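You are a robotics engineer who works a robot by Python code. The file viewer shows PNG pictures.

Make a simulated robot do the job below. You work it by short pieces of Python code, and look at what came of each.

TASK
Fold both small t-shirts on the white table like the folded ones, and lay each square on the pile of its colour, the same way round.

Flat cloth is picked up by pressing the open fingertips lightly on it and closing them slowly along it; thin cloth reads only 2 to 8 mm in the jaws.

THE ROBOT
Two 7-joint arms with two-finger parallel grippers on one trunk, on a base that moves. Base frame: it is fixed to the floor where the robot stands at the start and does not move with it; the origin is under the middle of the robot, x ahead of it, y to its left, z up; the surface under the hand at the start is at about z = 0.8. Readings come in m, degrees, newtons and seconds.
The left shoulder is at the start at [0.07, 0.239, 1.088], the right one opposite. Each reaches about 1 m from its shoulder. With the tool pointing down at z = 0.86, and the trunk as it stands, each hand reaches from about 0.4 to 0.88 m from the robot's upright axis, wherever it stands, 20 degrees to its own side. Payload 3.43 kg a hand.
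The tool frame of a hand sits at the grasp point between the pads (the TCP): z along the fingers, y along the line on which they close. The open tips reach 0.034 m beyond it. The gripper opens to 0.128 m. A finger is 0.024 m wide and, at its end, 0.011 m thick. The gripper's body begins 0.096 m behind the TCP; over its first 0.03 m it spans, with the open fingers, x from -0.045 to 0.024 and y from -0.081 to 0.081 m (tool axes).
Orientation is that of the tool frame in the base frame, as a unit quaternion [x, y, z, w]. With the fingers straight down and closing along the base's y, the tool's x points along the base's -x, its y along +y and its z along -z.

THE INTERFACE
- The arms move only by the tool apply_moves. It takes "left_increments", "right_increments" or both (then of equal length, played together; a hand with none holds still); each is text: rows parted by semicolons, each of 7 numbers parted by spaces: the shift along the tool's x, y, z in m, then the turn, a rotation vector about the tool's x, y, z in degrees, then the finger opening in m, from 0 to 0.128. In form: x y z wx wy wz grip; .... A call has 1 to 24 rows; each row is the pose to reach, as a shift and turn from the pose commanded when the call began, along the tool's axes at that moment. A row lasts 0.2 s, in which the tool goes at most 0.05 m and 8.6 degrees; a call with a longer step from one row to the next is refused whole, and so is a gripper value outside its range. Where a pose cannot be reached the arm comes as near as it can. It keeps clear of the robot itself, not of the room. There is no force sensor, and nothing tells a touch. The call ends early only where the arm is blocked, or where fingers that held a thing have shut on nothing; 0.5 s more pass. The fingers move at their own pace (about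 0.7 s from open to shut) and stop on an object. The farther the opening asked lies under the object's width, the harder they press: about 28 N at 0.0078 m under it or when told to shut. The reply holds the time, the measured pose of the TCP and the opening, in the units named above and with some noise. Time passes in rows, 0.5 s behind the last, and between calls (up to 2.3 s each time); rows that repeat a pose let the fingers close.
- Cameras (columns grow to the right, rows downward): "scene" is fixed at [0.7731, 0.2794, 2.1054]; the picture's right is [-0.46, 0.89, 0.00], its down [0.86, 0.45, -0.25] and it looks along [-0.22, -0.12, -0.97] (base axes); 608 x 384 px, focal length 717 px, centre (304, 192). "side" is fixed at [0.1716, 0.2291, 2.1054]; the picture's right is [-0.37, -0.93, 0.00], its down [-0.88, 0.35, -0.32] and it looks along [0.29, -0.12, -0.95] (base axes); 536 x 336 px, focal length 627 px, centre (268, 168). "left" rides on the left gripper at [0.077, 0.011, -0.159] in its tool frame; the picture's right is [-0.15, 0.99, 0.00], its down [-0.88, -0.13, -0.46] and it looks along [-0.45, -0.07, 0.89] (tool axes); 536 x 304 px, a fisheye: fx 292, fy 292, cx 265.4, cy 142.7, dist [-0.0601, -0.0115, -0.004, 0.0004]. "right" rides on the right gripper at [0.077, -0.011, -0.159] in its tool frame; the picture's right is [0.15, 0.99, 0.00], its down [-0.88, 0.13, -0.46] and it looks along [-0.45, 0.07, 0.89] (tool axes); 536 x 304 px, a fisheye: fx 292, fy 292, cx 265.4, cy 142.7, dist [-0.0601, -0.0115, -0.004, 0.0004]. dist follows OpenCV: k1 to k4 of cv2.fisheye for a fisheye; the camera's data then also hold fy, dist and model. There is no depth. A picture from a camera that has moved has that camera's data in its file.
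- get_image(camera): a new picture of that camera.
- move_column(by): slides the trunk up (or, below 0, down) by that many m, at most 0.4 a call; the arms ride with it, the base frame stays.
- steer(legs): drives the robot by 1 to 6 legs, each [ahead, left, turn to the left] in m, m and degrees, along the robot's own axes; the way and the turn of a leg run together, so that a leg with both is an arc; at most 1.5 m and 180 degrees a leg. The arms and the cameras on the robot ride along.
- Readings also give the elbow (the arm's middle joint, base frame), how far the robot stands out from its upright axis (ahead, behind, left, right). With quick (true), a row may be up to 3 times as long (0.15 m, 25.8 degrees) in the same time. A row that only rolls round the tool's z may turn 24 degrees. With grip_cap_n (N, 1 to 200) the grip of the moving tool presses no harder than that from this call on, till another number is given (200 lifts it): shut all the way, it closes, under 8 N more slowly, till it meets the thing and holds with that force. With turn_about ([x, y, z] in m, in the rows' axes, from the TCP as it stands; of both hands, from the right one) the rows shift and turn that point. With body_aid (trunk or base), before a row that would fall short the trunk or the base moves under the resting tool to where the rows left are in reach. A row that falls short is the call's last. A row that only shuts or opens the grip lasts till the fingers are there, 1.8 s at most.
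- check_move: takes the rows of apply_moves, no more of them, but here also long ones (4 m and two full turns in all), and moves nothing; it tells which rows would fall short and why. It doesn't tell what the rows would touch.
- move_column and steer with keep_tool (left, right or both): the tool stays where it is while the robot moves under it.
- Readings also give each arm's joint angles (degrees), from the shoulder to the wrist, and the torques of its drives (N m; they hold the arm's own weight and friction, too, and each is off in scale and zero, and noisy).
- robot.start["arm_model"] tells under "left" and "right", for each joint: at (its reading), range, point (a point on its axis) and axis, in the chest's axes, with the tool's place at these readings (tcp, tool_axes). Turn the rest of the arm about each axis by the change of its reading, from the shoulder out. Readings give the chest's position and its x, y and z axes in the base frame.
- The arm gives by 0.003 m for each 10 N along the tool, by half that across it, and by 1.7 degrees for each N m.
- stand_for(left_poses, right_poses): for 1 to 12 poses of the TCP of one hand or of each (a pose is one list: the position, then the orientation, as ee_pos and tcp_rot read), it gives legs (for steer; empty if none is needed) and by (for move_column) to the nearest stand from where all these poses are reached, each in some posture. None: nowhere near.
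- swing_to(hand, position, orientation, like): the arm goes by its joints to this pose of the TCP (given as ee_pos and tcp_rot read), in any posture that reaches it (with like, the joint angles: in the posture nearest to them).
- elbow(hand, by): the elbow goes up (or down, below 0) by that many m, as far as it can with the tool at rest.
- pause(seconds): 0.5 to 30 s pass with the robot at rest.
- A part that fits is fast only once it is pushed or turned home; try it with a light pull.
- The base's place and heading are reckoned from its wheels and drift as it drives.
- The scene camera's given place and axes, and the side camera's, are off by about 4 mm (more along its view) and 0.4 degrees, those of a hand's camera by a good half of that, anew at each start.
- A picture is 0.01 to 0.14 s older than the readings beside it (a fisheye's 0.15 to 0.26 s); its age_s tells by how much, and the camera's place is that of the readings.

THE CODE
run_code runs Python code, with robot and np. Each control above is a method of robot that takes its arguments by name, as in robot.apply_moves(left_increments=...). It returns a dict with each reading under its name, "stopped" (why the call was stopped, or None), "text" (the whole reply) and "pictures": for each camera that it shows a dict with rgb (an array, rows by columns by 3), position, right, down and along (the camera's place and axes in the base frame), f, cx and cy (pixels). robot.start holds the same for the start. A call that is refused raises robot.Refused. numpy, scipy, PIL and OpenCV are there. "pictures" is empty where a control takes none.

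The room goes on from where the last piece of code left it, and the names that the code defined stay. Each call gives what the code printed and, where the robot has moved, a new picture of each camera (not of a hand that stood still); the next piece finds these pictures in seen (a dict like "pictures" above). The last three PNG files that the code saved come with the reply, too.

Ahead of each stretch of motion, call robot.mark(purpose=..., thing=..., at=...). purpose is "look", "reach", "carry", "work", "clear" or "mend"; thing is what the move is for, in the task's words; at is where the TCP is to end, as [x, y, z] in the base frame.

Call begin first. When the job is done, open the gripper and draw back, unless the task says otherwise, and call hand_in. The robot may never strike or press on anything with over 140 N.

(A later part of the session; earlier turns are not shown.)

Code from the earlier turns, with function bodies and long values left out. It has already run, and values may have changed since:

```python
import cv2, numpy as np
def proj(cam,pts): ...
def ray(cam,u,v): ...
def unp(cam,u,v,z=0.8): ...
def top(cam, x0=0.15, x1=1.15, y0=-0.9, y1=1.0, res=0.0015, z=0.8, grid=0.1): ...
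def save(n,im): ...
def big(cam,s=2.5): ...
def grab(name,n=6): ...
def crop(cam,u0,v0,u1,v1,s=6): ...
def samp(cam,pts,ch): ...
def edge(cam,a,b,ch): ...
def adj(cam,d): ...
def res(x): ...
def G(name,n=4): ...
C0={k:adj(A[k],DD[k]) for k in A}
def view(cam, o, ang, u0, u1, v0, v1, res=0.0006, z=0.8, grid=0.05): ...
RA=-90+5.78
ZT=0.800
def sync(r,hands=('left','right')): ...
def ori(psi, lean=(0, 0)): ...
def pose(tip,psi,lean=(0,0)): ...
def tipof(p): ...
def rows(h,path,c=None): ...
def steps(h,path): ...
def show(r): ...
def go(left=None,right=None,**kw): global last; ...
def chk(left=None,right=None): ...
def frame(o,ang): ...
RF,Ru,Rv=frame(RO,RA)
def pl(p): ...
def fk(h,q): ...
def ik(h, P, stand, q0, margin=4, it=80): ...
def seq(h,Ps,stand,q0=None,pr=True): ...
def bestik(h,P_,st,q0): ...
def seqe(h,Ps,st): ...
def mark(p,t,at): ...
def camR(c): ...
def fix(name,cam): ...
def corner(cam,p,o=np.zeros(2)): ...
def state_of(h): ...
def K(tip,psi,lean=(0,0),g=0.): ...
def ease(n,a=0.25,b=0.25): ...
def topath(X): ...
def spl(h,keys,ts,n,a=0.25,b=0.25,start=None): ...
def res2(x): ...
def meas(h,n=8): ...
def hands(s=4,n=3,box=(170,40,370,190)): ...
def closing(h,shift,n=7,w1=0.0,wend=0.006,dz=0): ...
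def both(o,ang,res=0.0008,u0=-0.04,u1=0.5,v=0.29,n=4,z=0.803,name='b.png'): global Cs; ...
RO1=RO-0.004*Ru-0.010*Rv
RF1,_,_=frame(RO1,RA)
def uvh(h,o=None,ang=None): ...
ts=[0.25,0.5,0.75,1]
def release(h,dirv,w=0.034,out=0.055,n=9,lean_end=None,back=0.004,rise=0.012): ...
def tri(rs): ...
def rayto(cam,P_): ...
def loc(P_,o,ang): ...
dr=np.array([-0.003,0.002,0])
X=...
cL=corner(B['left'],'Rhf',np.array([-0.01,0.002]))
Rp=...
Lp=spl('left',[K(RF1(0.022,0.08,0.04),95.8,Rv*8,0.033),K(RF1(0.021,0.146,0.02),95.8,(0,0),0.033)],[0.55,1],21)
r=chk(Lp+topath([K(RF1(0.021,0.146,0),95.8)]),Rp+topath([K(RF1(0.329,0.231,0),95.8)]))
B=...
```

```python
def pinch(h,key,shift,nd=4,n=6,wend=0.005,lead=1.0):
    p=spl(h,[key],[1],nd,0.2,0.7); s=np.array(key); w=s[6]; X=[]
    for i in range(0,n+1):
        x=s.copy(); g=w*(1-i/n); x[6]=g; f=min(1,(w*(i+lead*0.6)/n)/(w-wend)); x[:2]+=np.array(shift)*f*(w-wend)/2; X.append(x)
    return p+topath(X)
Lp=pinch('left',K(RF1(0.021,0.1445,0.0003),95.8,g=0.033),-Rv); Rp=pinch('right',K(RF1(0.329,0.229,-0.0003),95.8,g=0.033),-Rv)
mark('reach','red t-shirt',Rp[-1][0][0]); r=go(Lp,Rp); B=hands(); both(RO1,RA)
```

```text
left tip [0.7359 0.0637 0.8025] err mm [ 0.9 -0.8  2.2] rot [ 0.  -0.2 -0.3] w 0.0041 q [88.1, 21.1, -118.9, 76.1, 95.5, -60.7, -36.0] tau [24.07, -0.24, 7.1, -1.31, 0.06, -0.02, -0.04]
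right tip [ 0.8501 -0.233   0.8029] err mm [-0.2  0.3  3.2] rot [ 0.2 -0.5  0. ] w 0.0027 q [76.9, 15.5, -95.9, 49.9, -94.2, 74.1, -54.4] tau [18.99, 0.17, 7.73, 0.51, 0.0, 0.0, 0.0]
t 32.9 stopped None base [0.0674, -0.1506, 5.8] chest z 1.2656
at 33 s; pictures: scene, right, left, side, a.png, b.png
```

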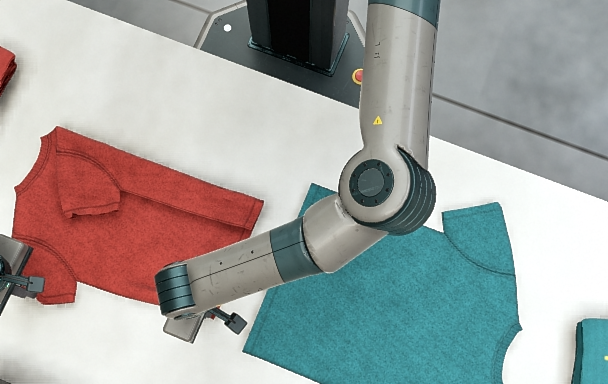

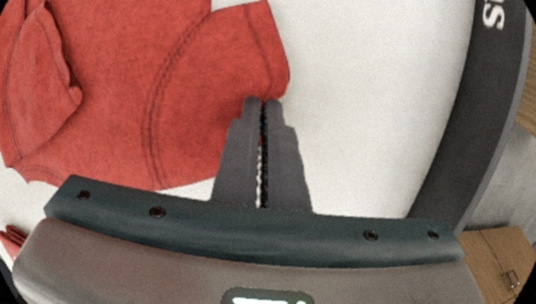

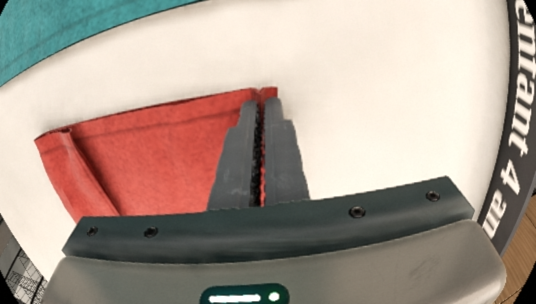

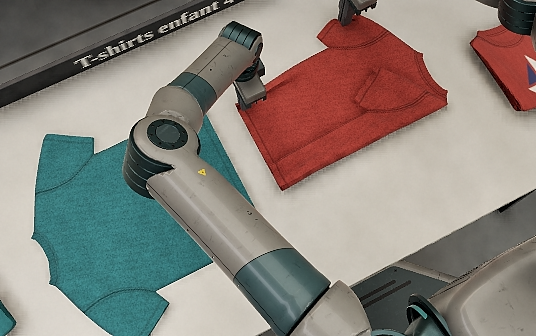

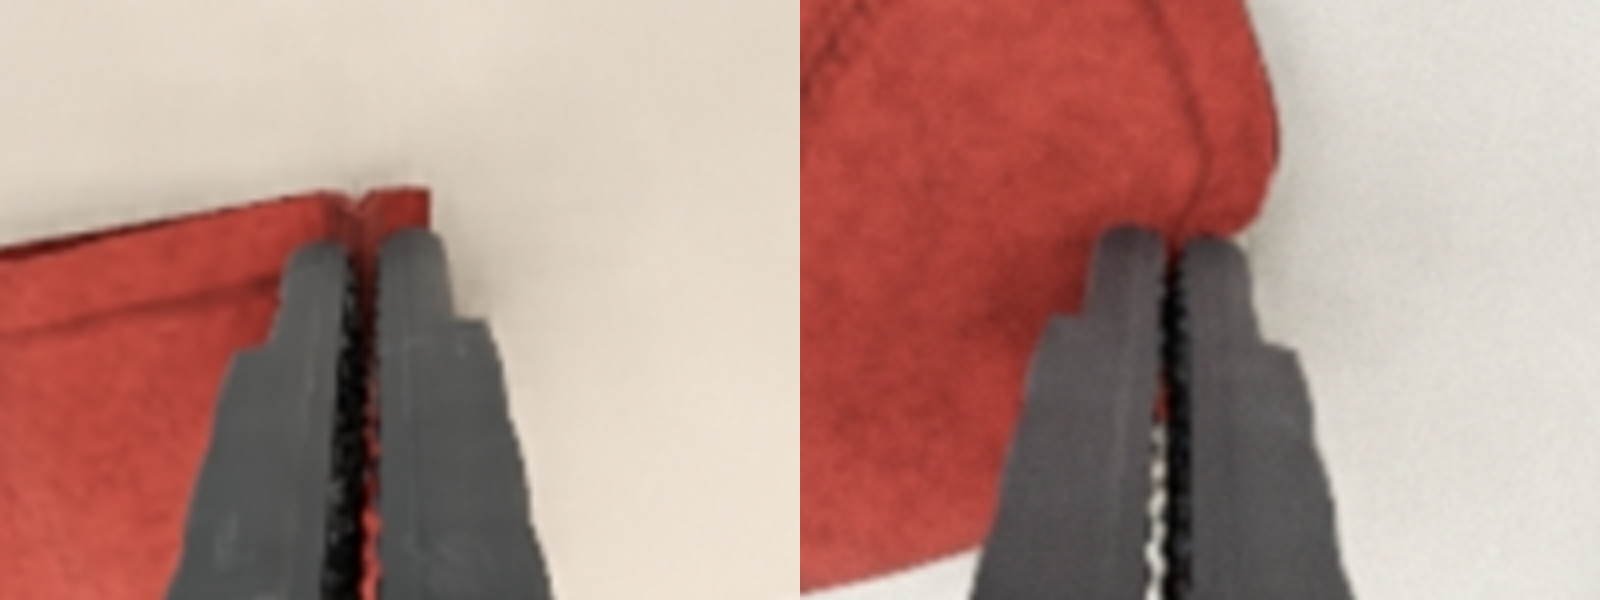

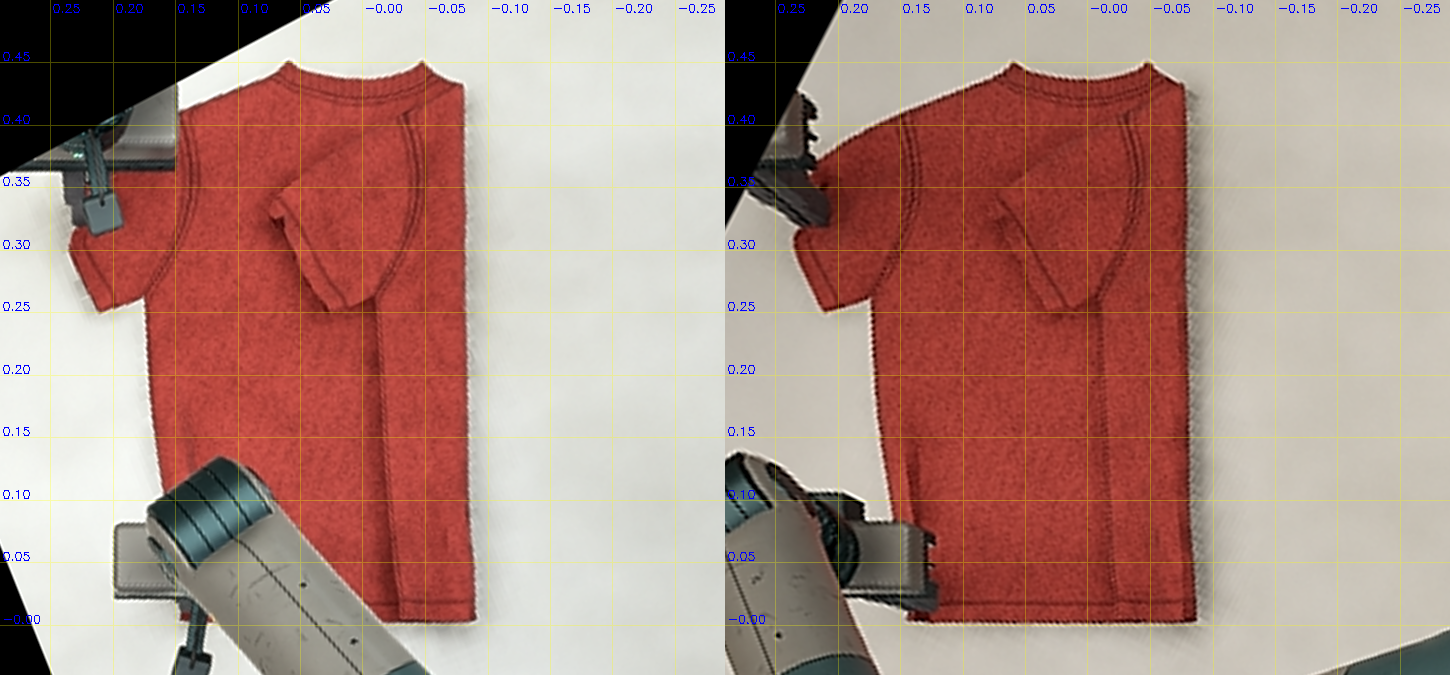

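```python
print(uvh('left'),uvh('right'))
uL,uR=uvh('left')[0],uvh('right')[0]
Lk=[K(RF1(uL,0.118,0.026),95.8,-Rv*3),K(RF1(uL,0.092,0.044),95.8,-Rv*14),K(RF1(uL,0.066,0.034),95.8,-Rv*27),K(RF1(uL,0.054,0.017),95.8,-Rv*36)]
Rk=[K(RF1(uR,0.176,0.06),95.8,-Rv*3),K(RF1(uR,0.102,0.096),95.8,-Rv*13),K(RF1(uR,0.028,0.066),95.8,-Rv*24),K(RF1(uR,-0.014,0.021),95.8,-Rv*30)]
Lp=spl('left',Lk,ts,15); Rp=spl('right',Rk,ts,15)
print(steps('left',Lp),steps('right',Rp))
r=chk(Lp+topath([K(RF1(uL,0.0,0.03),95.8,-Rv*25)]),Rp+topath([K(RF1(uR,-0.05,0.02),95.8,-Rv*12),K(RF1(uR,-0.1,0.02),95.8,-Rv*5)]))
if 'every row' in r['text']:
    mark('work','red t-shirt',Rp[-1][0][0]); go(Lp,Rp); B=hands(3,3,(130,10,400,200)); both(RO1,RA)
```

```text
[0.021  0.1305 0.0003] [ 3.29e-01  2.15e-01 -3.00e-04]
(np.float64(0.012912331160637098), np.float64(4.458769456071721)) (np.float64(0.030308170009367193), np.float64(3.90126511884934))
Traceback (most recent call last):
  File "code21", line 8, in <module>
    r=chk(Lp+topath([K(RF1(uL,0.0,0.03),95.8,-Rv*25)]),Rp+topath([K(RF1(uR,-0.05,0.02),95.8,-Rv*12),K(RF1(uR,-0.1,0.02),95.8,-Rv*5)]))
  File "code5", line 46, in chk
    r=robot.check_move(**a); print(r['text']); return r
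Refused: give rows for one hand, or as many for the one as for the other
at 33 s; pictures: none, as the robot has not moved
```

```python
r=chk(Lp+topath([K(RF1(uL,0.02,0.03),95.8,-Rv*30),K(RF1(uL,-0.01,0.03),95.8,-Rv*20)]),Rp+topath([K(RF1(uR,-0.05,0.02),95.8,-Rv*12),K(RF1(uR,-0.1,0.02),95.8,-Rv*5)]))
if 'every row' in r['text']:
    mark('work','red t-shirt',Rp[-1][0][0]); go(Lp,Rp); B=hands(3,3,(130,10,400,200)); both(RO1,RA)
```

```text
every row is in reach
left tip [0.6577 0.0571 0.8181] err mm [-1.1  0.3  1.1] rot [ 0.   0.1 -0. ] w 0.0037 q [84.8, 31.3, -124.0, 120.1, 27.0, -71.1, 22.6] tau [21.78, 0.85, 6.4, 1.26, -0.69, -0.39, -0.12]
right tip [ 0.6215 -0.2563  0.8217] err mm [-0.5  0.2  0.8] rot [-0.   0.1 -0. ] w 0.0026 q [72.3, 39.2, -107.6, 128.9, -149.8, 81.6, 10.7] tau [14.41, 1.28, 10.11, 4.32, -0.53, 0.07, 0.03]
t 37.1 stopped None base [0.0674, -0.1506, 5.8] chest z 1.2633
at 37 s; pictures: scene, right, left, side, a.png, b.png
```

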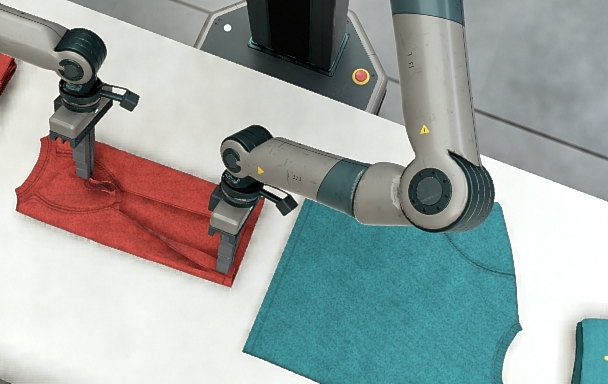

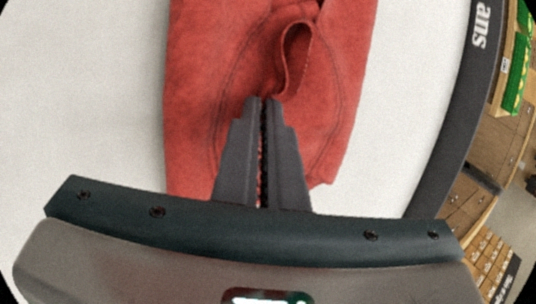

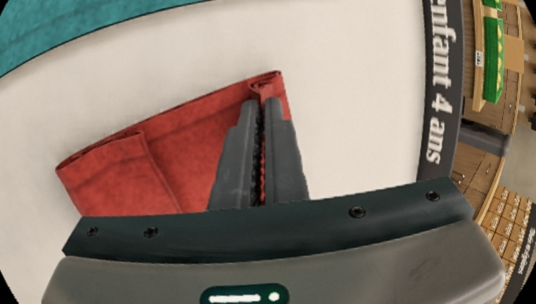

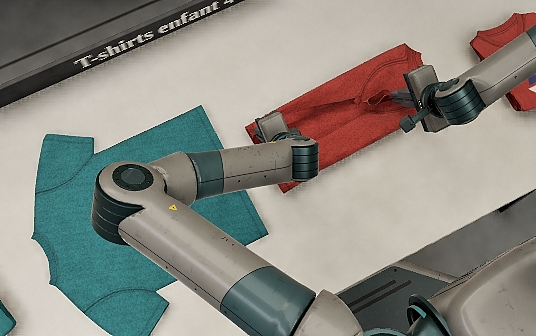

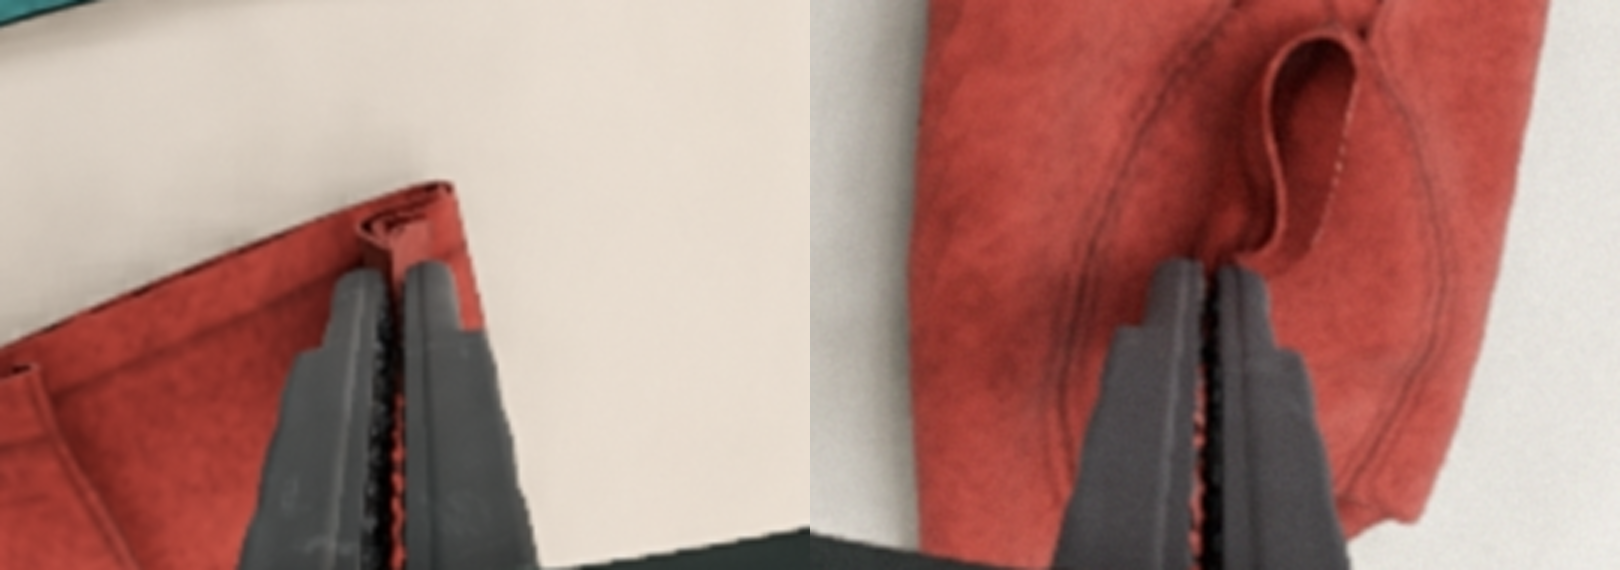

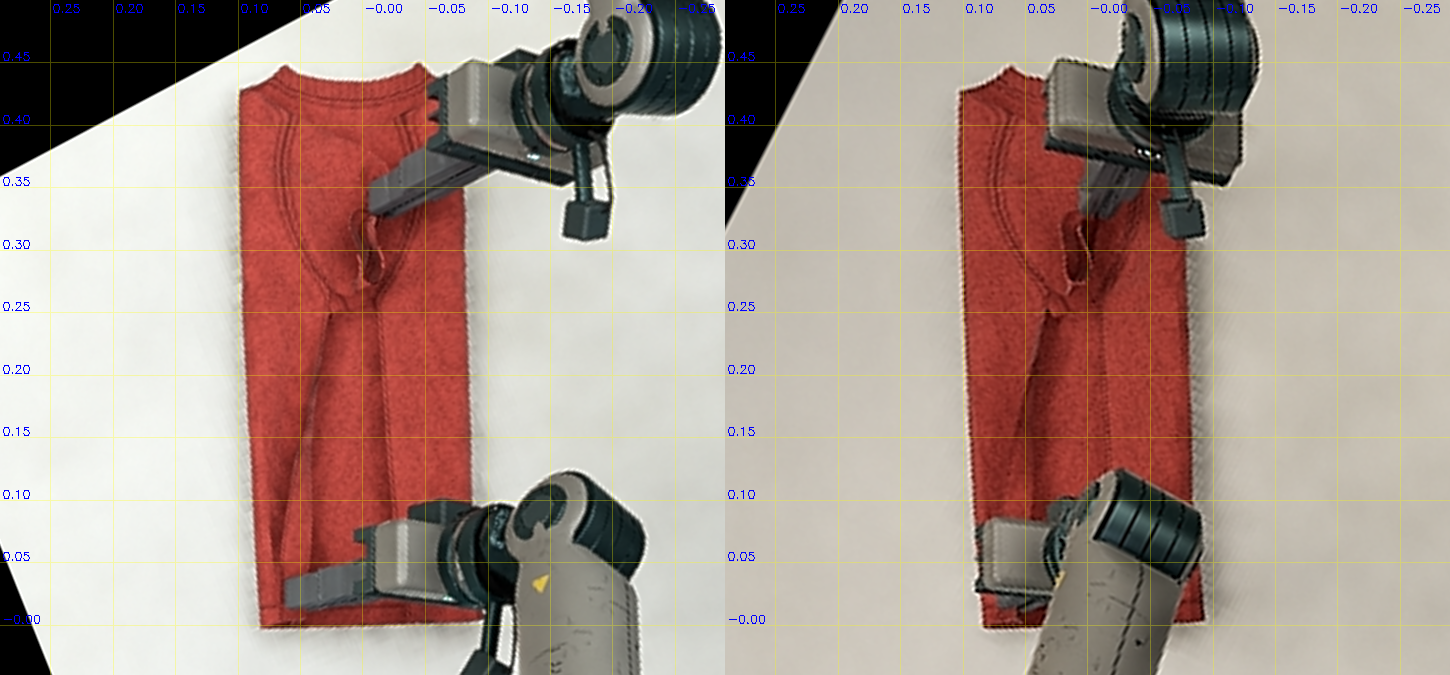

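```python
Lp=release('left',-Rv,out=0.075,n=13,lean_end=20,back=0.003)
Rp=spl('right',[K(RF1(uR,0.004,0.024),95.8,-Rv*16,0.042),K(RF1(uR,-0.015,0.0175),95.8,-Rv*3,0.042),K(RF1(uR,-0.075,0.0155),95.8,-Rv*0,0.042),K(RF1(uR,-0.105,0.04),95.8,-Rv*0,0.042)],[0.28,0.5,0.82,1],13,0.1,0.2)
print(steps('left',Lp),steps('right',Rp))
r=chk(Lp,Rp)
if 'every row' in r['text']:
    mark('clear','red t-shirt',Rp[-1][0][0]); go(Lp,Rp); B=hands(3,3,(160,0,430,200)); both(RO1,RA)
```

```text
(np.float64(0.011699086611777276), np.float64(2.793217458372832)) (np.float64(0.0177670319701172), np.float64(6.131737776104159))
every row is in reach
left tip [0.5983 0.0514 0.8348] err mm [-0.6  0.7  0.3] rot [-0.1  0.   0. ] w 0.0328 q [91.1, 32.4, -122.7, 123.5, 49.7, -66.5, 14.8] tau [21.08, -0.63, 7.3, 1.5, -0.39, -0.3, -0.04]
right tip [ 0.5313 -0.2657  0.8401] err mm [-0.5 -0.2  0.1] rot [ 0.1 -0.4  0. ] w 0.0425 q [79.5, 39.6, -104.5, 126.7, -110.1, 78.3, 0.2] tau [14.43, 0.63, 10.57, 3.23, -0.02, -0.07, 0.01]
t 40.8 stopped None base [0.0674, -0.1506, 5.8] chest z 1.2628
at 41 s; pictures: scene, right, left, side, a.png, b.png
```

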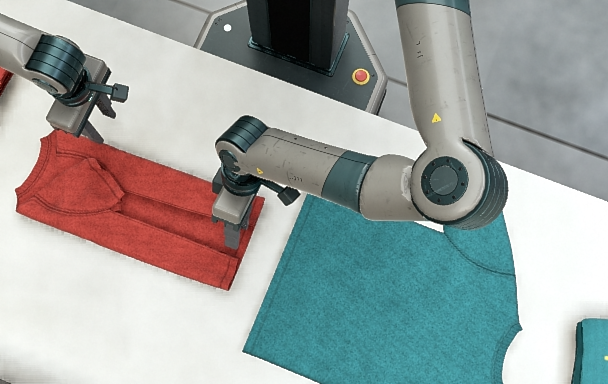

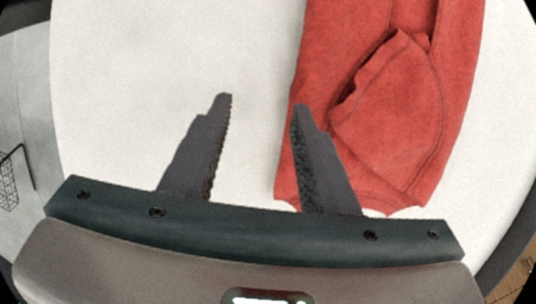

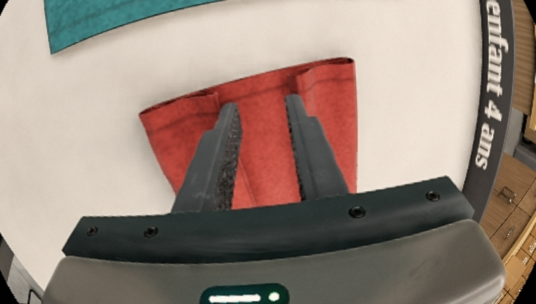

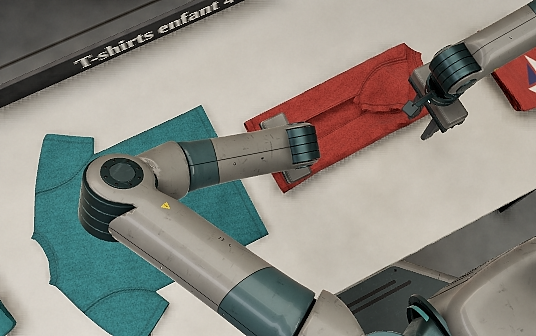

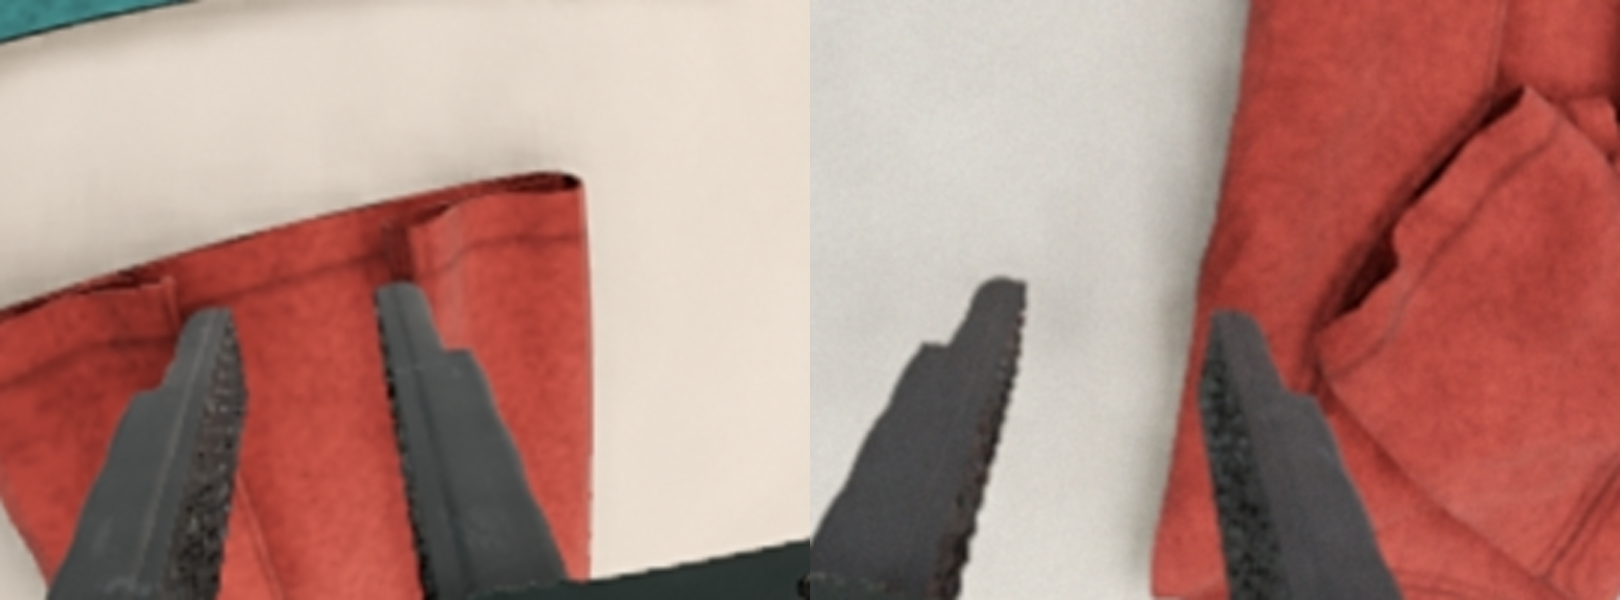

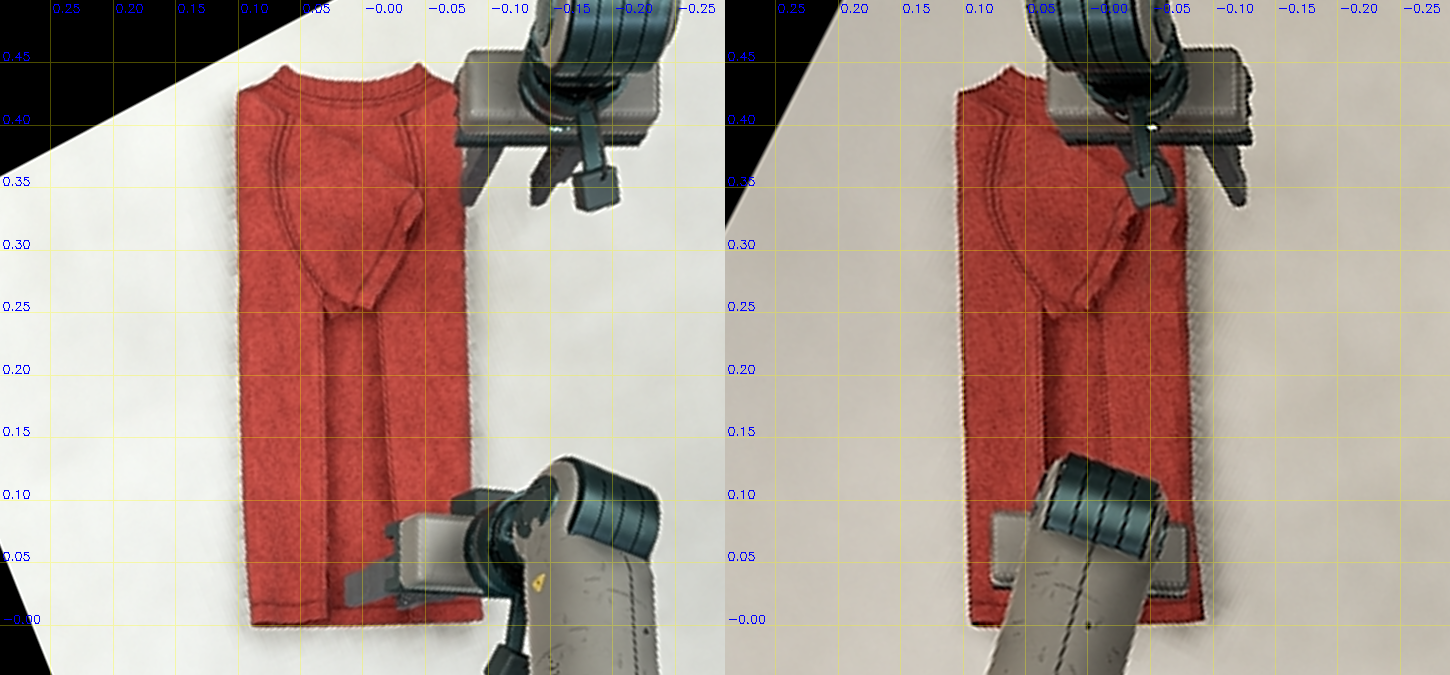

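```python
W1=0.034
Lp=spl('left',[K(RF1(0.018,-0.06,0.045),150,-Rv*13,W1),K(RF1(0.02,-0.068,0.025),185.8,-Rv*9,W1)],[0.6,1],16,0.2,0.2)
Rp=spl('right',[K(RF1(0.16,0.02,0.075),42,Rv*2,W1),K(RF1(0.02,0.057,0.025),5.8,Rv*4,W1)],[0.6,1],16,0.2,0.2)
print(steps('left',Lp),steps('right',Rp))
extL=topath([K(RF1(0.02,-0.068,0.003),185.8,-Rv*9),K(RF1(0.1,-0.066,0.08),185.8,-Rv*9),K(RF1(0.21,-0.062,0.15),185.8,-Rv*9+Ru*10),K(RF1(0.39,-0.057,0.025),185.8,-Rv*9+Ru*28),K(RF1(0.46,-0.057,0.017),185.8,-Rv*9)])
extR=topath([K(RF1(0.02,0.057,0.003),5.8,Rv*4),K(RF1(0.1,0.059,0.08),5.8,Rv*4),K(RF1(0.21,0.063,0.15),5.8,Rv*4+Ru*10),K(RF1(0.39,0.068,0.025),5.8,Rv*4+Ru*28),K(RF1(0.46,0.068,0.017),5.8,Rv*4)])
r=chk(Lp+extL,Rp+extR)
```

```text
(np.float64(0.008272041386786569), np.float64(6.677068290789983)) (np.float64(0.0290769180605351), np.float64(6.631618323625063))
left hand would fall short: row 20, 21 (row 20: the arm would meet the robot's body; short by 0.052 m and 4.0 degrees; the last pose is in reach with the trunk moved by -0.35 m; with body_aid the robot looks for a place from which the rows are in reach)
at 41 s; pictures: scene, side
```

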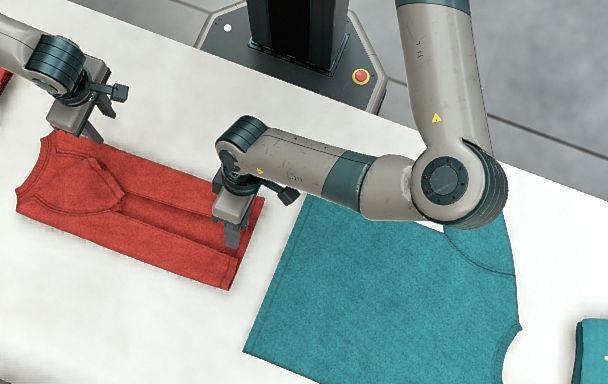

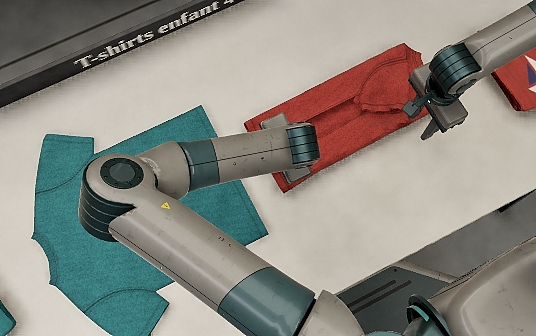

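```python
print('leg foot',[unp(C0['side'],u,v,0).round(3) for u,v in[(499,210),(501,213),(508,207),(520,199),(535,190)]])
print('table edge',[unp(C0['side'],u,v,0.8).round(3) for u,v in[(258,334),(535,189)]],[unp(C0['scene'],u,v,0.8).round(3) for u,v in[(430,133),(550,179)]])
# base outline at the start
X=tri([(C0['scene']['position'],ray(C0['scene'],292.3,25.5)),(B0['position'],ray(B0,113.5,39.5))]) if 'B0' in globals() else None
for z in(0.15,0.25): print(z,[unp(C0['scene'],u,v,z)[:2].round(2) for u,v in[(446,98),(416,24),(275,9),(251,55),(430,133)]],[unp(C0['side'],u,v,z)[:2].round(2) for u,v in[(365,298),(292,326),(438,323)]])
RP=np.array([0.598,-0.573]); RPA=7.5   # centre and heading of the red pile
RPF,Pu,Pv=frame(RP,RPA)
Lq=[('h1',pose(RF1(0.39,-0.057,0.025),185.8,-Rv*9+Ru*28)),('st',pose(RF1(0.47,-0.057,0.017),185.8,-Rv*9)),('up',pose(RF1(0.35,-0.057,0.25),185.8,-Rv*9))]
Rq=[('h1',pose(RF1(0.39,0.068,0.025),5.8,Rv*4+Ru*28)),('st',pose(RF1(0.47,0.068,0.017),5.8,Rv*4)),('up',pose(RF1(0.35,0.068,0.25),5.8,Rv*4))]
Lq2=[('p0',pose(RPF(-0.1,0.062,0.25),97.5,Pv*9)),('p1',pose(RPF(0.08,0.062,0.05),97.5,Pv*9+Pu*28)),('p2',pose(RPF(0.15,0.062,0.045),97.5,Pv*9))]
Rq2=[('p0',pose(RPF(-0.1,-0.062,0.25),-82.5,-Pv*4)),('p1',pose(RPF(0.08,-0.062,0.05),-82.5,-Pv*4+Pu*28)),('p2',pose(RPF(0.15,-0.062,0.045),-82.5,-Pv*4))]
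for stn in[(0.08,-0.28,5.8,1.26),(0.08,-0.33,5.8,1.26)]:
    print(stn); seq('left',Lq,stn,[85,20,-115,100,70,-70,60]); seq('right',Rq,stn,[80,30,-100,100,-90,80,60])
for stn in[(0.08,-0.33,5.8,1.26),(0.06,-0.45,5.8,1.26),(0.06,-0.36,-12,1.26),(0.07,-0.33,-22,1.26),(0.05,-0.52,5.8,1.26)]:
    print(stn); seq('left',Lq2,stn,[85,20,-115,100,70,-70,0]); seq('right',Rq2,stn,[80,30,-100,100,-90,80,130])
```

```text
leg foot [array([ 0.392, -0.718,  0.   ]), array([ 0.38 , -0.719,  0.   ]), array([ 0.39 , -0.752,  0.   ]), array([ 0.401, -0.805,  0.   ]), array([ 0.41 , -0.869,  0.   ])]
table edge [array([0.257, 0.217, 0.8  ]), array([ 0.322, -0.453,  0.8  ])] [array([0.246, 0.278, 0.8  ]), array([0.225, 0.518, 0.8  ])]
0.15 [array([-0.14,  0.27]), array([-0.31,  0.09]), array([-0.16, -0.31]), array([ 0.01, -0.3 ]), array([-0.02,  0.28])] [array([ 0.28, -0.13]), array([0.28, 0.11]), array([ 0.13, -0.31])]
0.25 [array([-0.09,  0.27]), array([-0.26,  0.1 ]), array([-0.11, -0.28]), array([ 0.05, -0.27]), array([0.02, 0.28])] [array([ 0.27, -0.12]), array([0.28, 0.11]), array([ 0.13, -0.28])]
(0.08, -0.28, 5.8, 1.26)
   left h1 err 0.000 [  80.  -15. -112.   80.   79.  -99.   98.] elb [ 0.54 -0.14  1.18]
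   left st err 0.000 [ 73.  -6. -99.  90.  64. -84.  99.] elb [ 0.54 -0.07  1.13]
   left up err 0.000 [105.  10. -98. 113.  93. -81. 102.] elb [0.53 0.05 1.37]
   right h1 err 0.000 [ 67.  35. -85.  87. -85.  63.  45.] elb [ 0.54 -0.7   1.12]
   right st err 0.000 [ 78.  31. -98.  88. -97.  78.  58.] elb [ 0.57 -0.67  1.18]
   right up err 0.000 [ 103.   18. -102.   87.  -73.   85.   66.] elb [ 0.59 -0.58  1.35]
(0.08, -0.33, 5.8, 1.26)
   left h1 err 0.000 [  82.   -9. -113.   88.   79.  -97.  100.] elb [ 0.55 -0.14  1.19]
   left st err 0.000 [  74.    1. -100.   97.   64.  -84.  100.] elb [ 0.54 -0.07  1.14]
   left up err 0.000 [105.  17. -98. 117.  93. -81. 100.] elb [0.52 0.05 1.37]
   right h1 err 0.000 [ 68.  30. -85.  85. -87.  62.  49.] elb [ 0.55 -0.71  1.12]
   right st err 0.000 [ 78.  25. -99.  84. -96.  78.  61.] elb [ 0.58 -0.67  1.17]
   right up err 0.000 [ 103.   12. -101.   81.  -72.   85.   67.] elb [ 0.6  -0.58  1.35]
(0.08, -0.33, 5.8, 1.26)
   left p0 err 0.000 [101. -10. -91. 102.  97. -76.  24.] elb [ 0.54 -0.15  1.34]
   left p1 err 0.016 [ 73. -19. -85.  31. 100. -90. -39.] elb [ 0.52 -0.22  1.15]
   left p2 err 0.000 [ 74. -14. -87.  50.  78. -77. -25.] elb [ 0.53 -0.18  1.15]
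   right p0 err 0.000 [101.  77. -91. 137. -79.  92. 148.] elb [ 0.34 -0.96  1.28]
   right p1 err 0.000 [  83.   41. -106.   71.  -72.   92.  116.] elb [ 0.54 -0.78  1.21]
   right p2 err 0.000 [ 77.  50. -92.  87. -95.  75. 126.] elb [ 0.5  -0.84  1.19]
(0.06, -0.45, 5.8, 1.26)
   left p0 err 0.000 [101.   7. -92. 115.  97. -76.  20.] elb [ 0.52 -0.15  1.34]
   left p1 err 0.000 [ 74.  -7. -86.  39. 102. -93. -43.] elb [ 0.52 -0.25  1.15]
   left p2 err 0.000 [ 75.   1. -88.  63.  80. -77. -27.] elb [ 0.52 -0.19  1.15]
   right p0 err 0.000 [ 109.   57. -102.  136.  -79.   82.  166.] elb [ 0.44 -1.    1.34]
   right p1 err 0.000 [  83.   28. -107.   65.  -68.   91.  122.] elb [ 0.56 -0.82  1.2 ]
   right p2 err 0.000 [ 79.  37. -95.  82. -94.  75. 135.] elb [ 0.53 -0.88  1.19]
(0.06, -0.36, -12, 1.26)
   left p0 err 0.000 [102.  13. -93. 117.  95. -77.  34.] elb [ 0.6  -0.17  1.35]
   left p1 err 0.000 [ 72.  11. -84.  58. 104. -87. -27.] elb [ 0.59 -0.18  1.14]
   left p2 err 0.000 [ 75.  16. -88.  74.  78. -75. -12.] elb [ 0.6  -0.14  1.15]
   right p0 err 0.000 [ 107.   45. -102.  122.  -77.   81.  145.] elb [ 0.33 -0.95  1.35]
   right p1 err 0.000 [  80.    3. -104.   32.  -74.  101.   99.] elb [ 0.49 -0.69  1.18]
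   right p2 err 0.000 [ 80.  17. -96.  61. -90.  76. 115.] elb [ 0.46 -0.79  1.19]
(0.07, -0.33, -22, 1.26)
   left p0 err 0.000 [102.  19. -94. 122.  94. -77.  42.] elb [ 0.64 -0.19  1.35]
   left p1 err 0.000 [ 71.  24. -83.  70. 104. -83. -18.] elb [ 0.64 -0.15  1.13]
   left p2 err 0.000 [ 74.  27. -87.  84.  77. -75.  -3.] elb [ 0.64 -0.13  1.15]
   right p0 err 0.000 [ 106.   36. -102.  115.  -76.   80.  137.] elb [ 0.29 -0.92  1.36]
   right p1 err 0.016 [  78.  -12. -101.   15.  -83.  103.   88.] elb [ 0.46 -0.62  1.17]
   right p2 err 0.000 [ 80.   3. -95.  47. -90.  78. 104.] elb [ 0.44 -0.73  1.18]
(0.05, -0.52, 5.8, 1.26)
   left p0 err 0.000 [101.  16. -93. 121.  97. -76.  16.] elb [ 0.5  -0.15  1.34]
   left p1 err 0.000 [ 74.   1. -88.  45. 104. -94. -45.] elb [ 0.51 -0.26  1.15]
   left p2 err 0.000 [ 75.   9. -88.  67.  81. -76. -30.] elb [ 0.51 -0.2   1.15]
   right p0 err 0.000 [ 129.   38. -128.  132.  -73.   59.  168.] elb [ 0.46 -0.97  1.47]
   right p1 err 0.000 [  83.   20. -107.   58.  -66.   91.  124.] elb [ 0.56 -0.83  1.2 ]
   right p2 err 0.000 [ 80.  28. -96.  77. -93.  75. 138.] elb [ 0.55 -0.89  1.19]
at 41 s; pictures: none, as the robot has not moved
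```

```python
r=chk(Lp+extL[:2],Rp+extR[:2])
if 'every row' in r['text']:
    mark('reach','red t-shirt',Rp[-1][0][0]); go(Lp,Rp); B=hands(3,3,(130,0,400,200))
    save('c.png',np.hstack([view(B[k],RO1,RA,-0.05,0.12,-0.12,0.12,0.00035,z=0.805,grid=0.02) for k in B]))
```

```text
every row is in reach
left tip [0.5369 0.0448 0.8251] err mm [-0.3 -0.5  0.1] rot [-0.3  0.1 -0.1] w 0.0328 q [76.6, 37.6, -104.2, 125.6, 58.8, -78.8, 93.4] tau [19.69, 1.08, 7.92, 2.98, -0.29, -0.13, 0.03]
right tip [0.6615 0.0584 0.8264] err mm [-0.3  0.2  1.4] rot [ 0.1 -0.3 -0.1] w 0.0335 q [75.2, -7.4, -93.4, 60.7, -98.9, 82.8, 68.9] tau [19.42, -2.1, 10.3, 2.32, 0.08, -0.02, 0.01]
t 45.4 stopped None base [0.0674, -0.1506, 5.8] chest z 1.2635
at 45 s; pictures: scene, right, left, side, a.png, c.png
```

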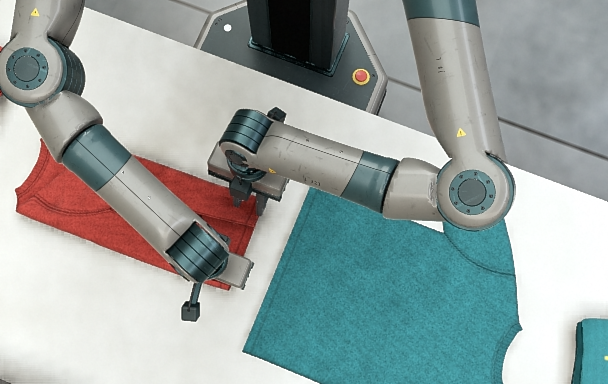

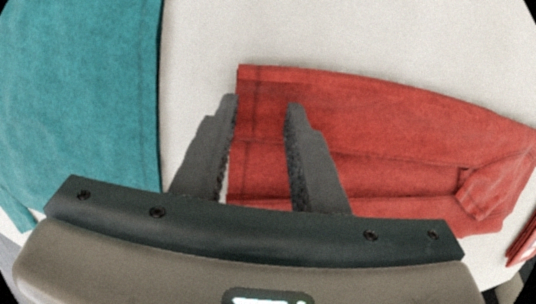

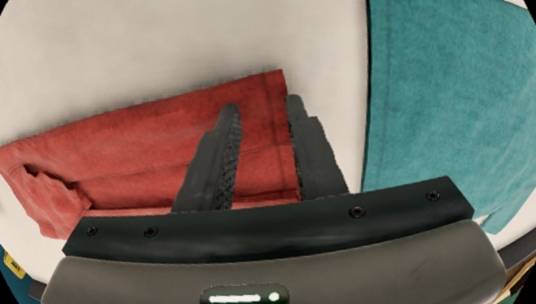

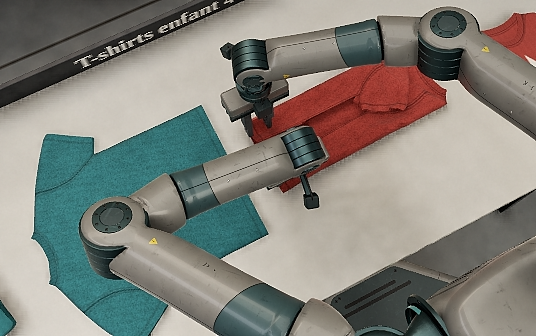

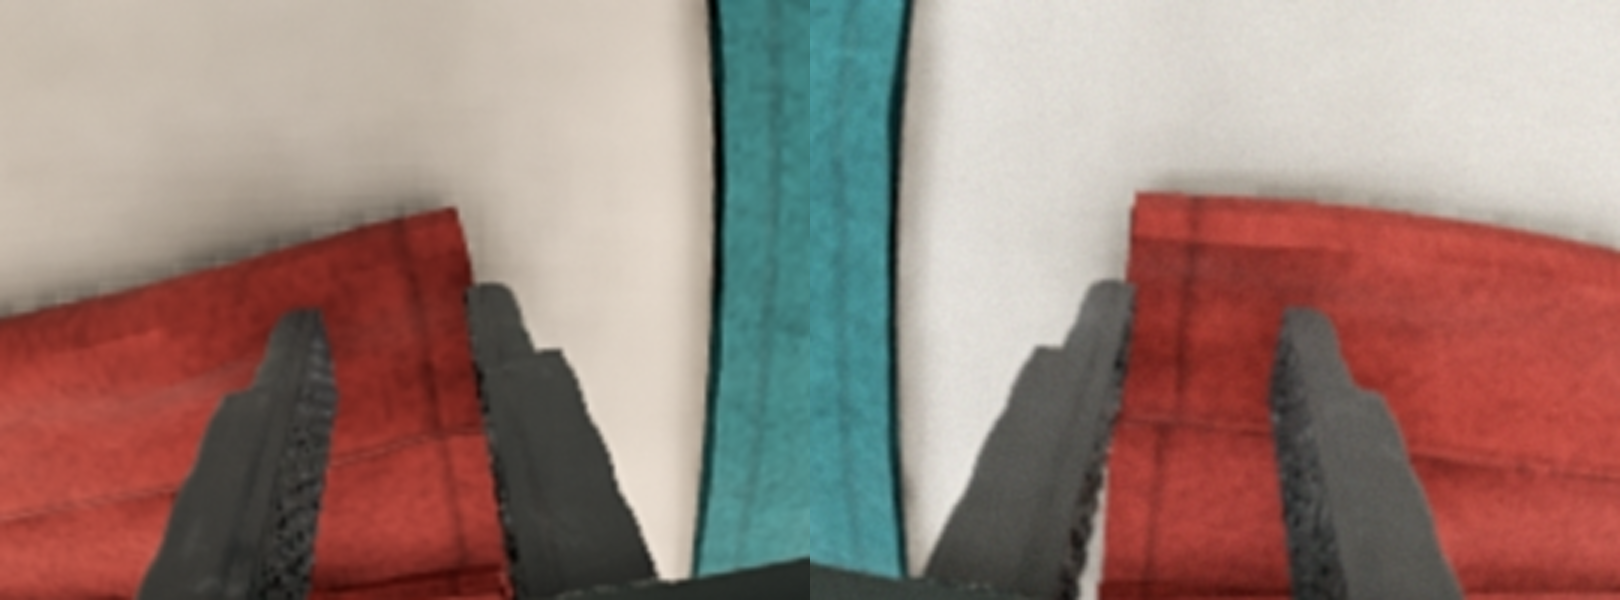

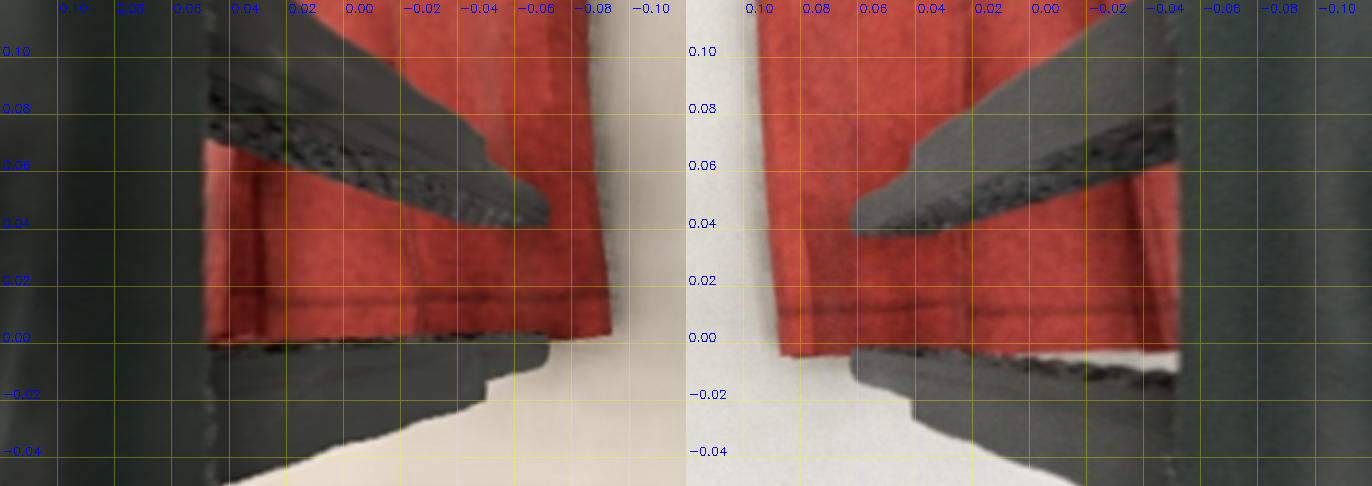

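```python
Lp=pinch('left',K(RF1(0.0225,-0.066,0.0032),185.8,-Rv*8,g=W1),Ru,wend=0.008,lead=1.5); Rp=pinch('right',K(RF1(0.0195,0.060,0.0012),5.8,Rv*4,g=W1),Ru,wend=0.008,lead=1.5)
mark('reach','red t-shirt',Rp[-1][0][0]); r=go(Lp,Rp); B=hands()
save('c.png',np.hstack([view(B[k],RO1,RA,-0.05,0.12,-0.12,0.12,0.00035,z=0.805,grid=0.02) for k in B]))
```

```text
left tip [0.5408 0.0305 0.8067] err mm [-0.3  0.1  3.4] rot [ 0.2 -0.3 -0. ] w 0.0082 q [74.7, 34.8, -104.2, 122.4, 58.0, -78.7, 93.5] tau [16.84, 0.43, 5.66, 2.04, 0.09, 0.54, -0.09]
right tip [0.6661 0.0475 0.8057] err mm [0.  1.3 4.5] rot [ 0.3 -0.2  0. ] w 0.0078 q [73.7, -6.4, -94.1, 59.8, -99.6, 81.1, 67.1] tau [16.64, -1.33, 6.99, 1.51, -0.19, 0.2, 0.05]
t 52.6 stopped None base [0.0674, -0.1506, 5.8] chest z 1.2636
at 53 s; pictures: scene, right, left, side, a.png, c.png
```

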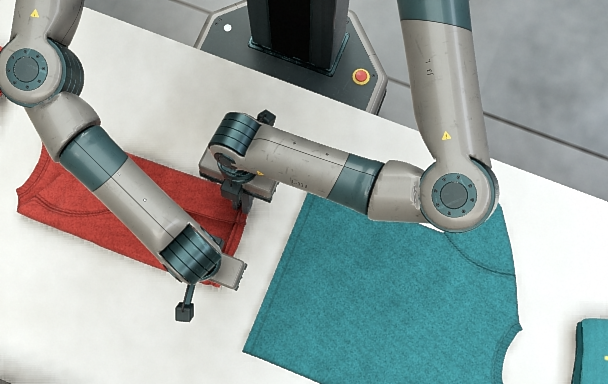

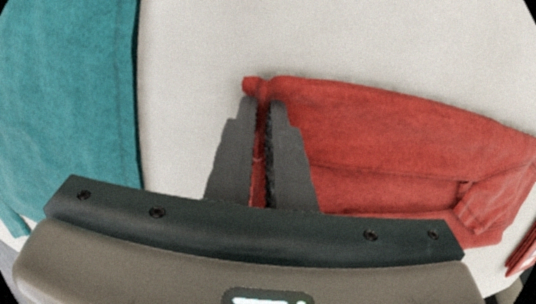

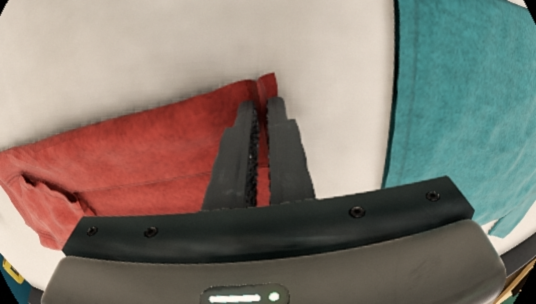

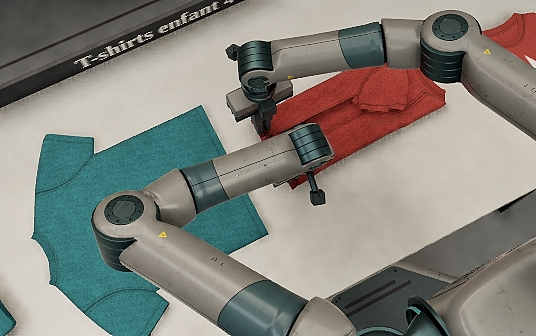

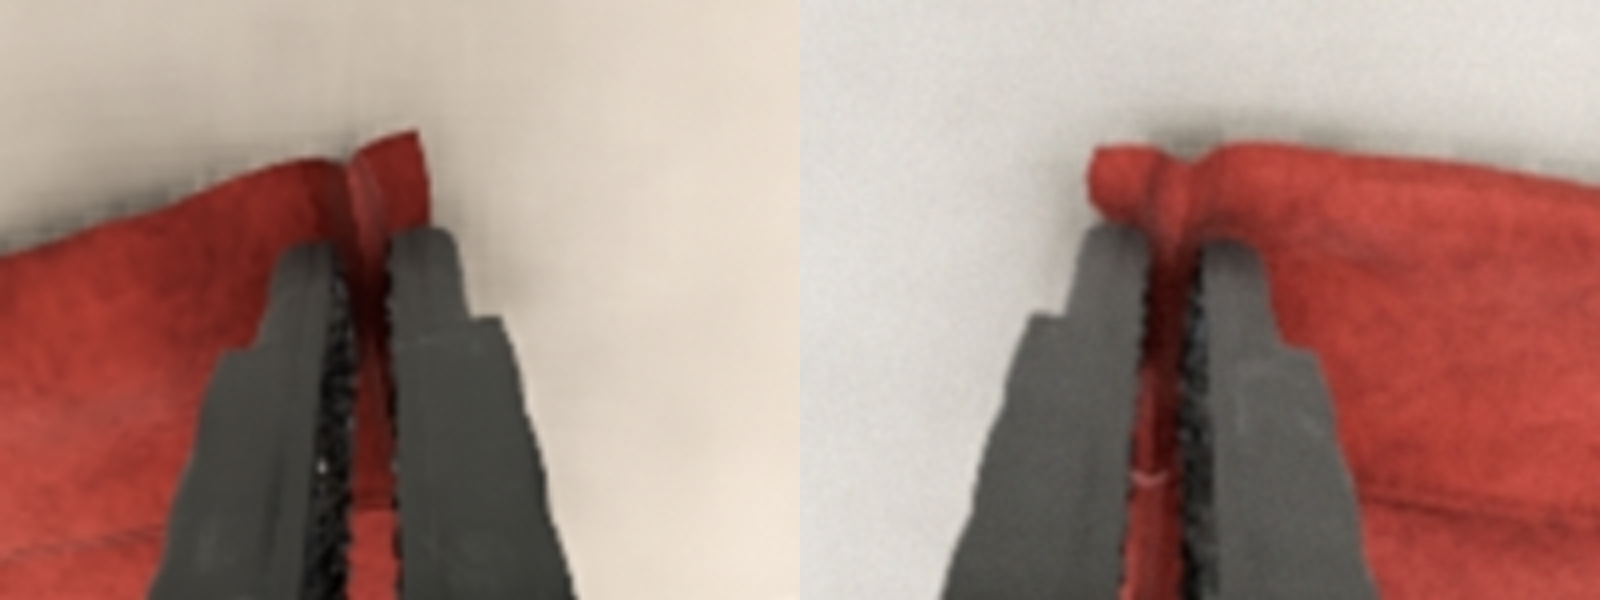

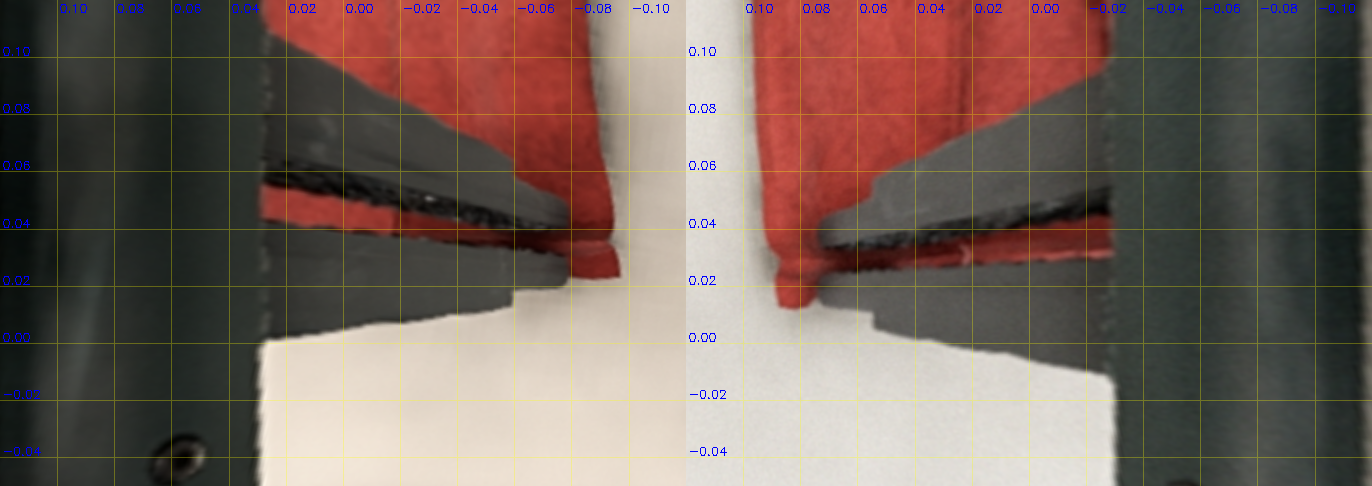

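```python
print(uvh('left'),uvh('right'))
Lp=spl('left',[K(RF1(0.075,-0.064,0.06),185.8,-Rv*8),K(RF1(0.152,-0.060,0.127),185.8,-Rv*8+Ru*5)],[0.45,1],10,0.35,0.3)
Rp=spl('right',[K(RF1(0.072,0.062,0.058),5.8,Rv*4),K(RF1(0.15,0.066,0.125),5.8,Rv*4+Ru*5)],[0.45,1],10,0.35,0.3)
r=chk(Lp,Rp)
if 'every row' in r['text']:
    mark('work','red t-shirt',RF1(0.39,0.07,0.055)); go(Lp,Rp); B=hands(3,3,(130,0,400,200)); both(RO1,RA)
```

```text
[ 0.0355 -0.066   0.0032] [0.0325 0.06   0.0012]
every row is in reach
left tip [ 0.5587 -0.086   0.9276] err mm [ 0.  -1.   0.6] rot [ 0.  -0.  -0.4] w 0.008 q [86.1, 16.0, -96.7, 117.6, 76.0, -91.5, 102.2] tau [22.0, 0.55, 8.3, 0.99, -0.26, -0.04, -0.08]
right tip [ 0.6834 -0.0712  0.9266] err mm [-0.3 -1.   1.6] rot [ 0.1 -0.   0.2] w 0.0078 q [81.7, 14.0, -87.3, 84.5, -92.8, 86.4, 69.8] tau [19.16, -0.75, 12.13, 1.54, -0.03, -0.17, 0.08]
t 55.6 stopped None base [0.0674, -0.1506, 5.8] chest z 1.2626
at 56 s; pictures: scene, right, left, side, a.png, b.png
```

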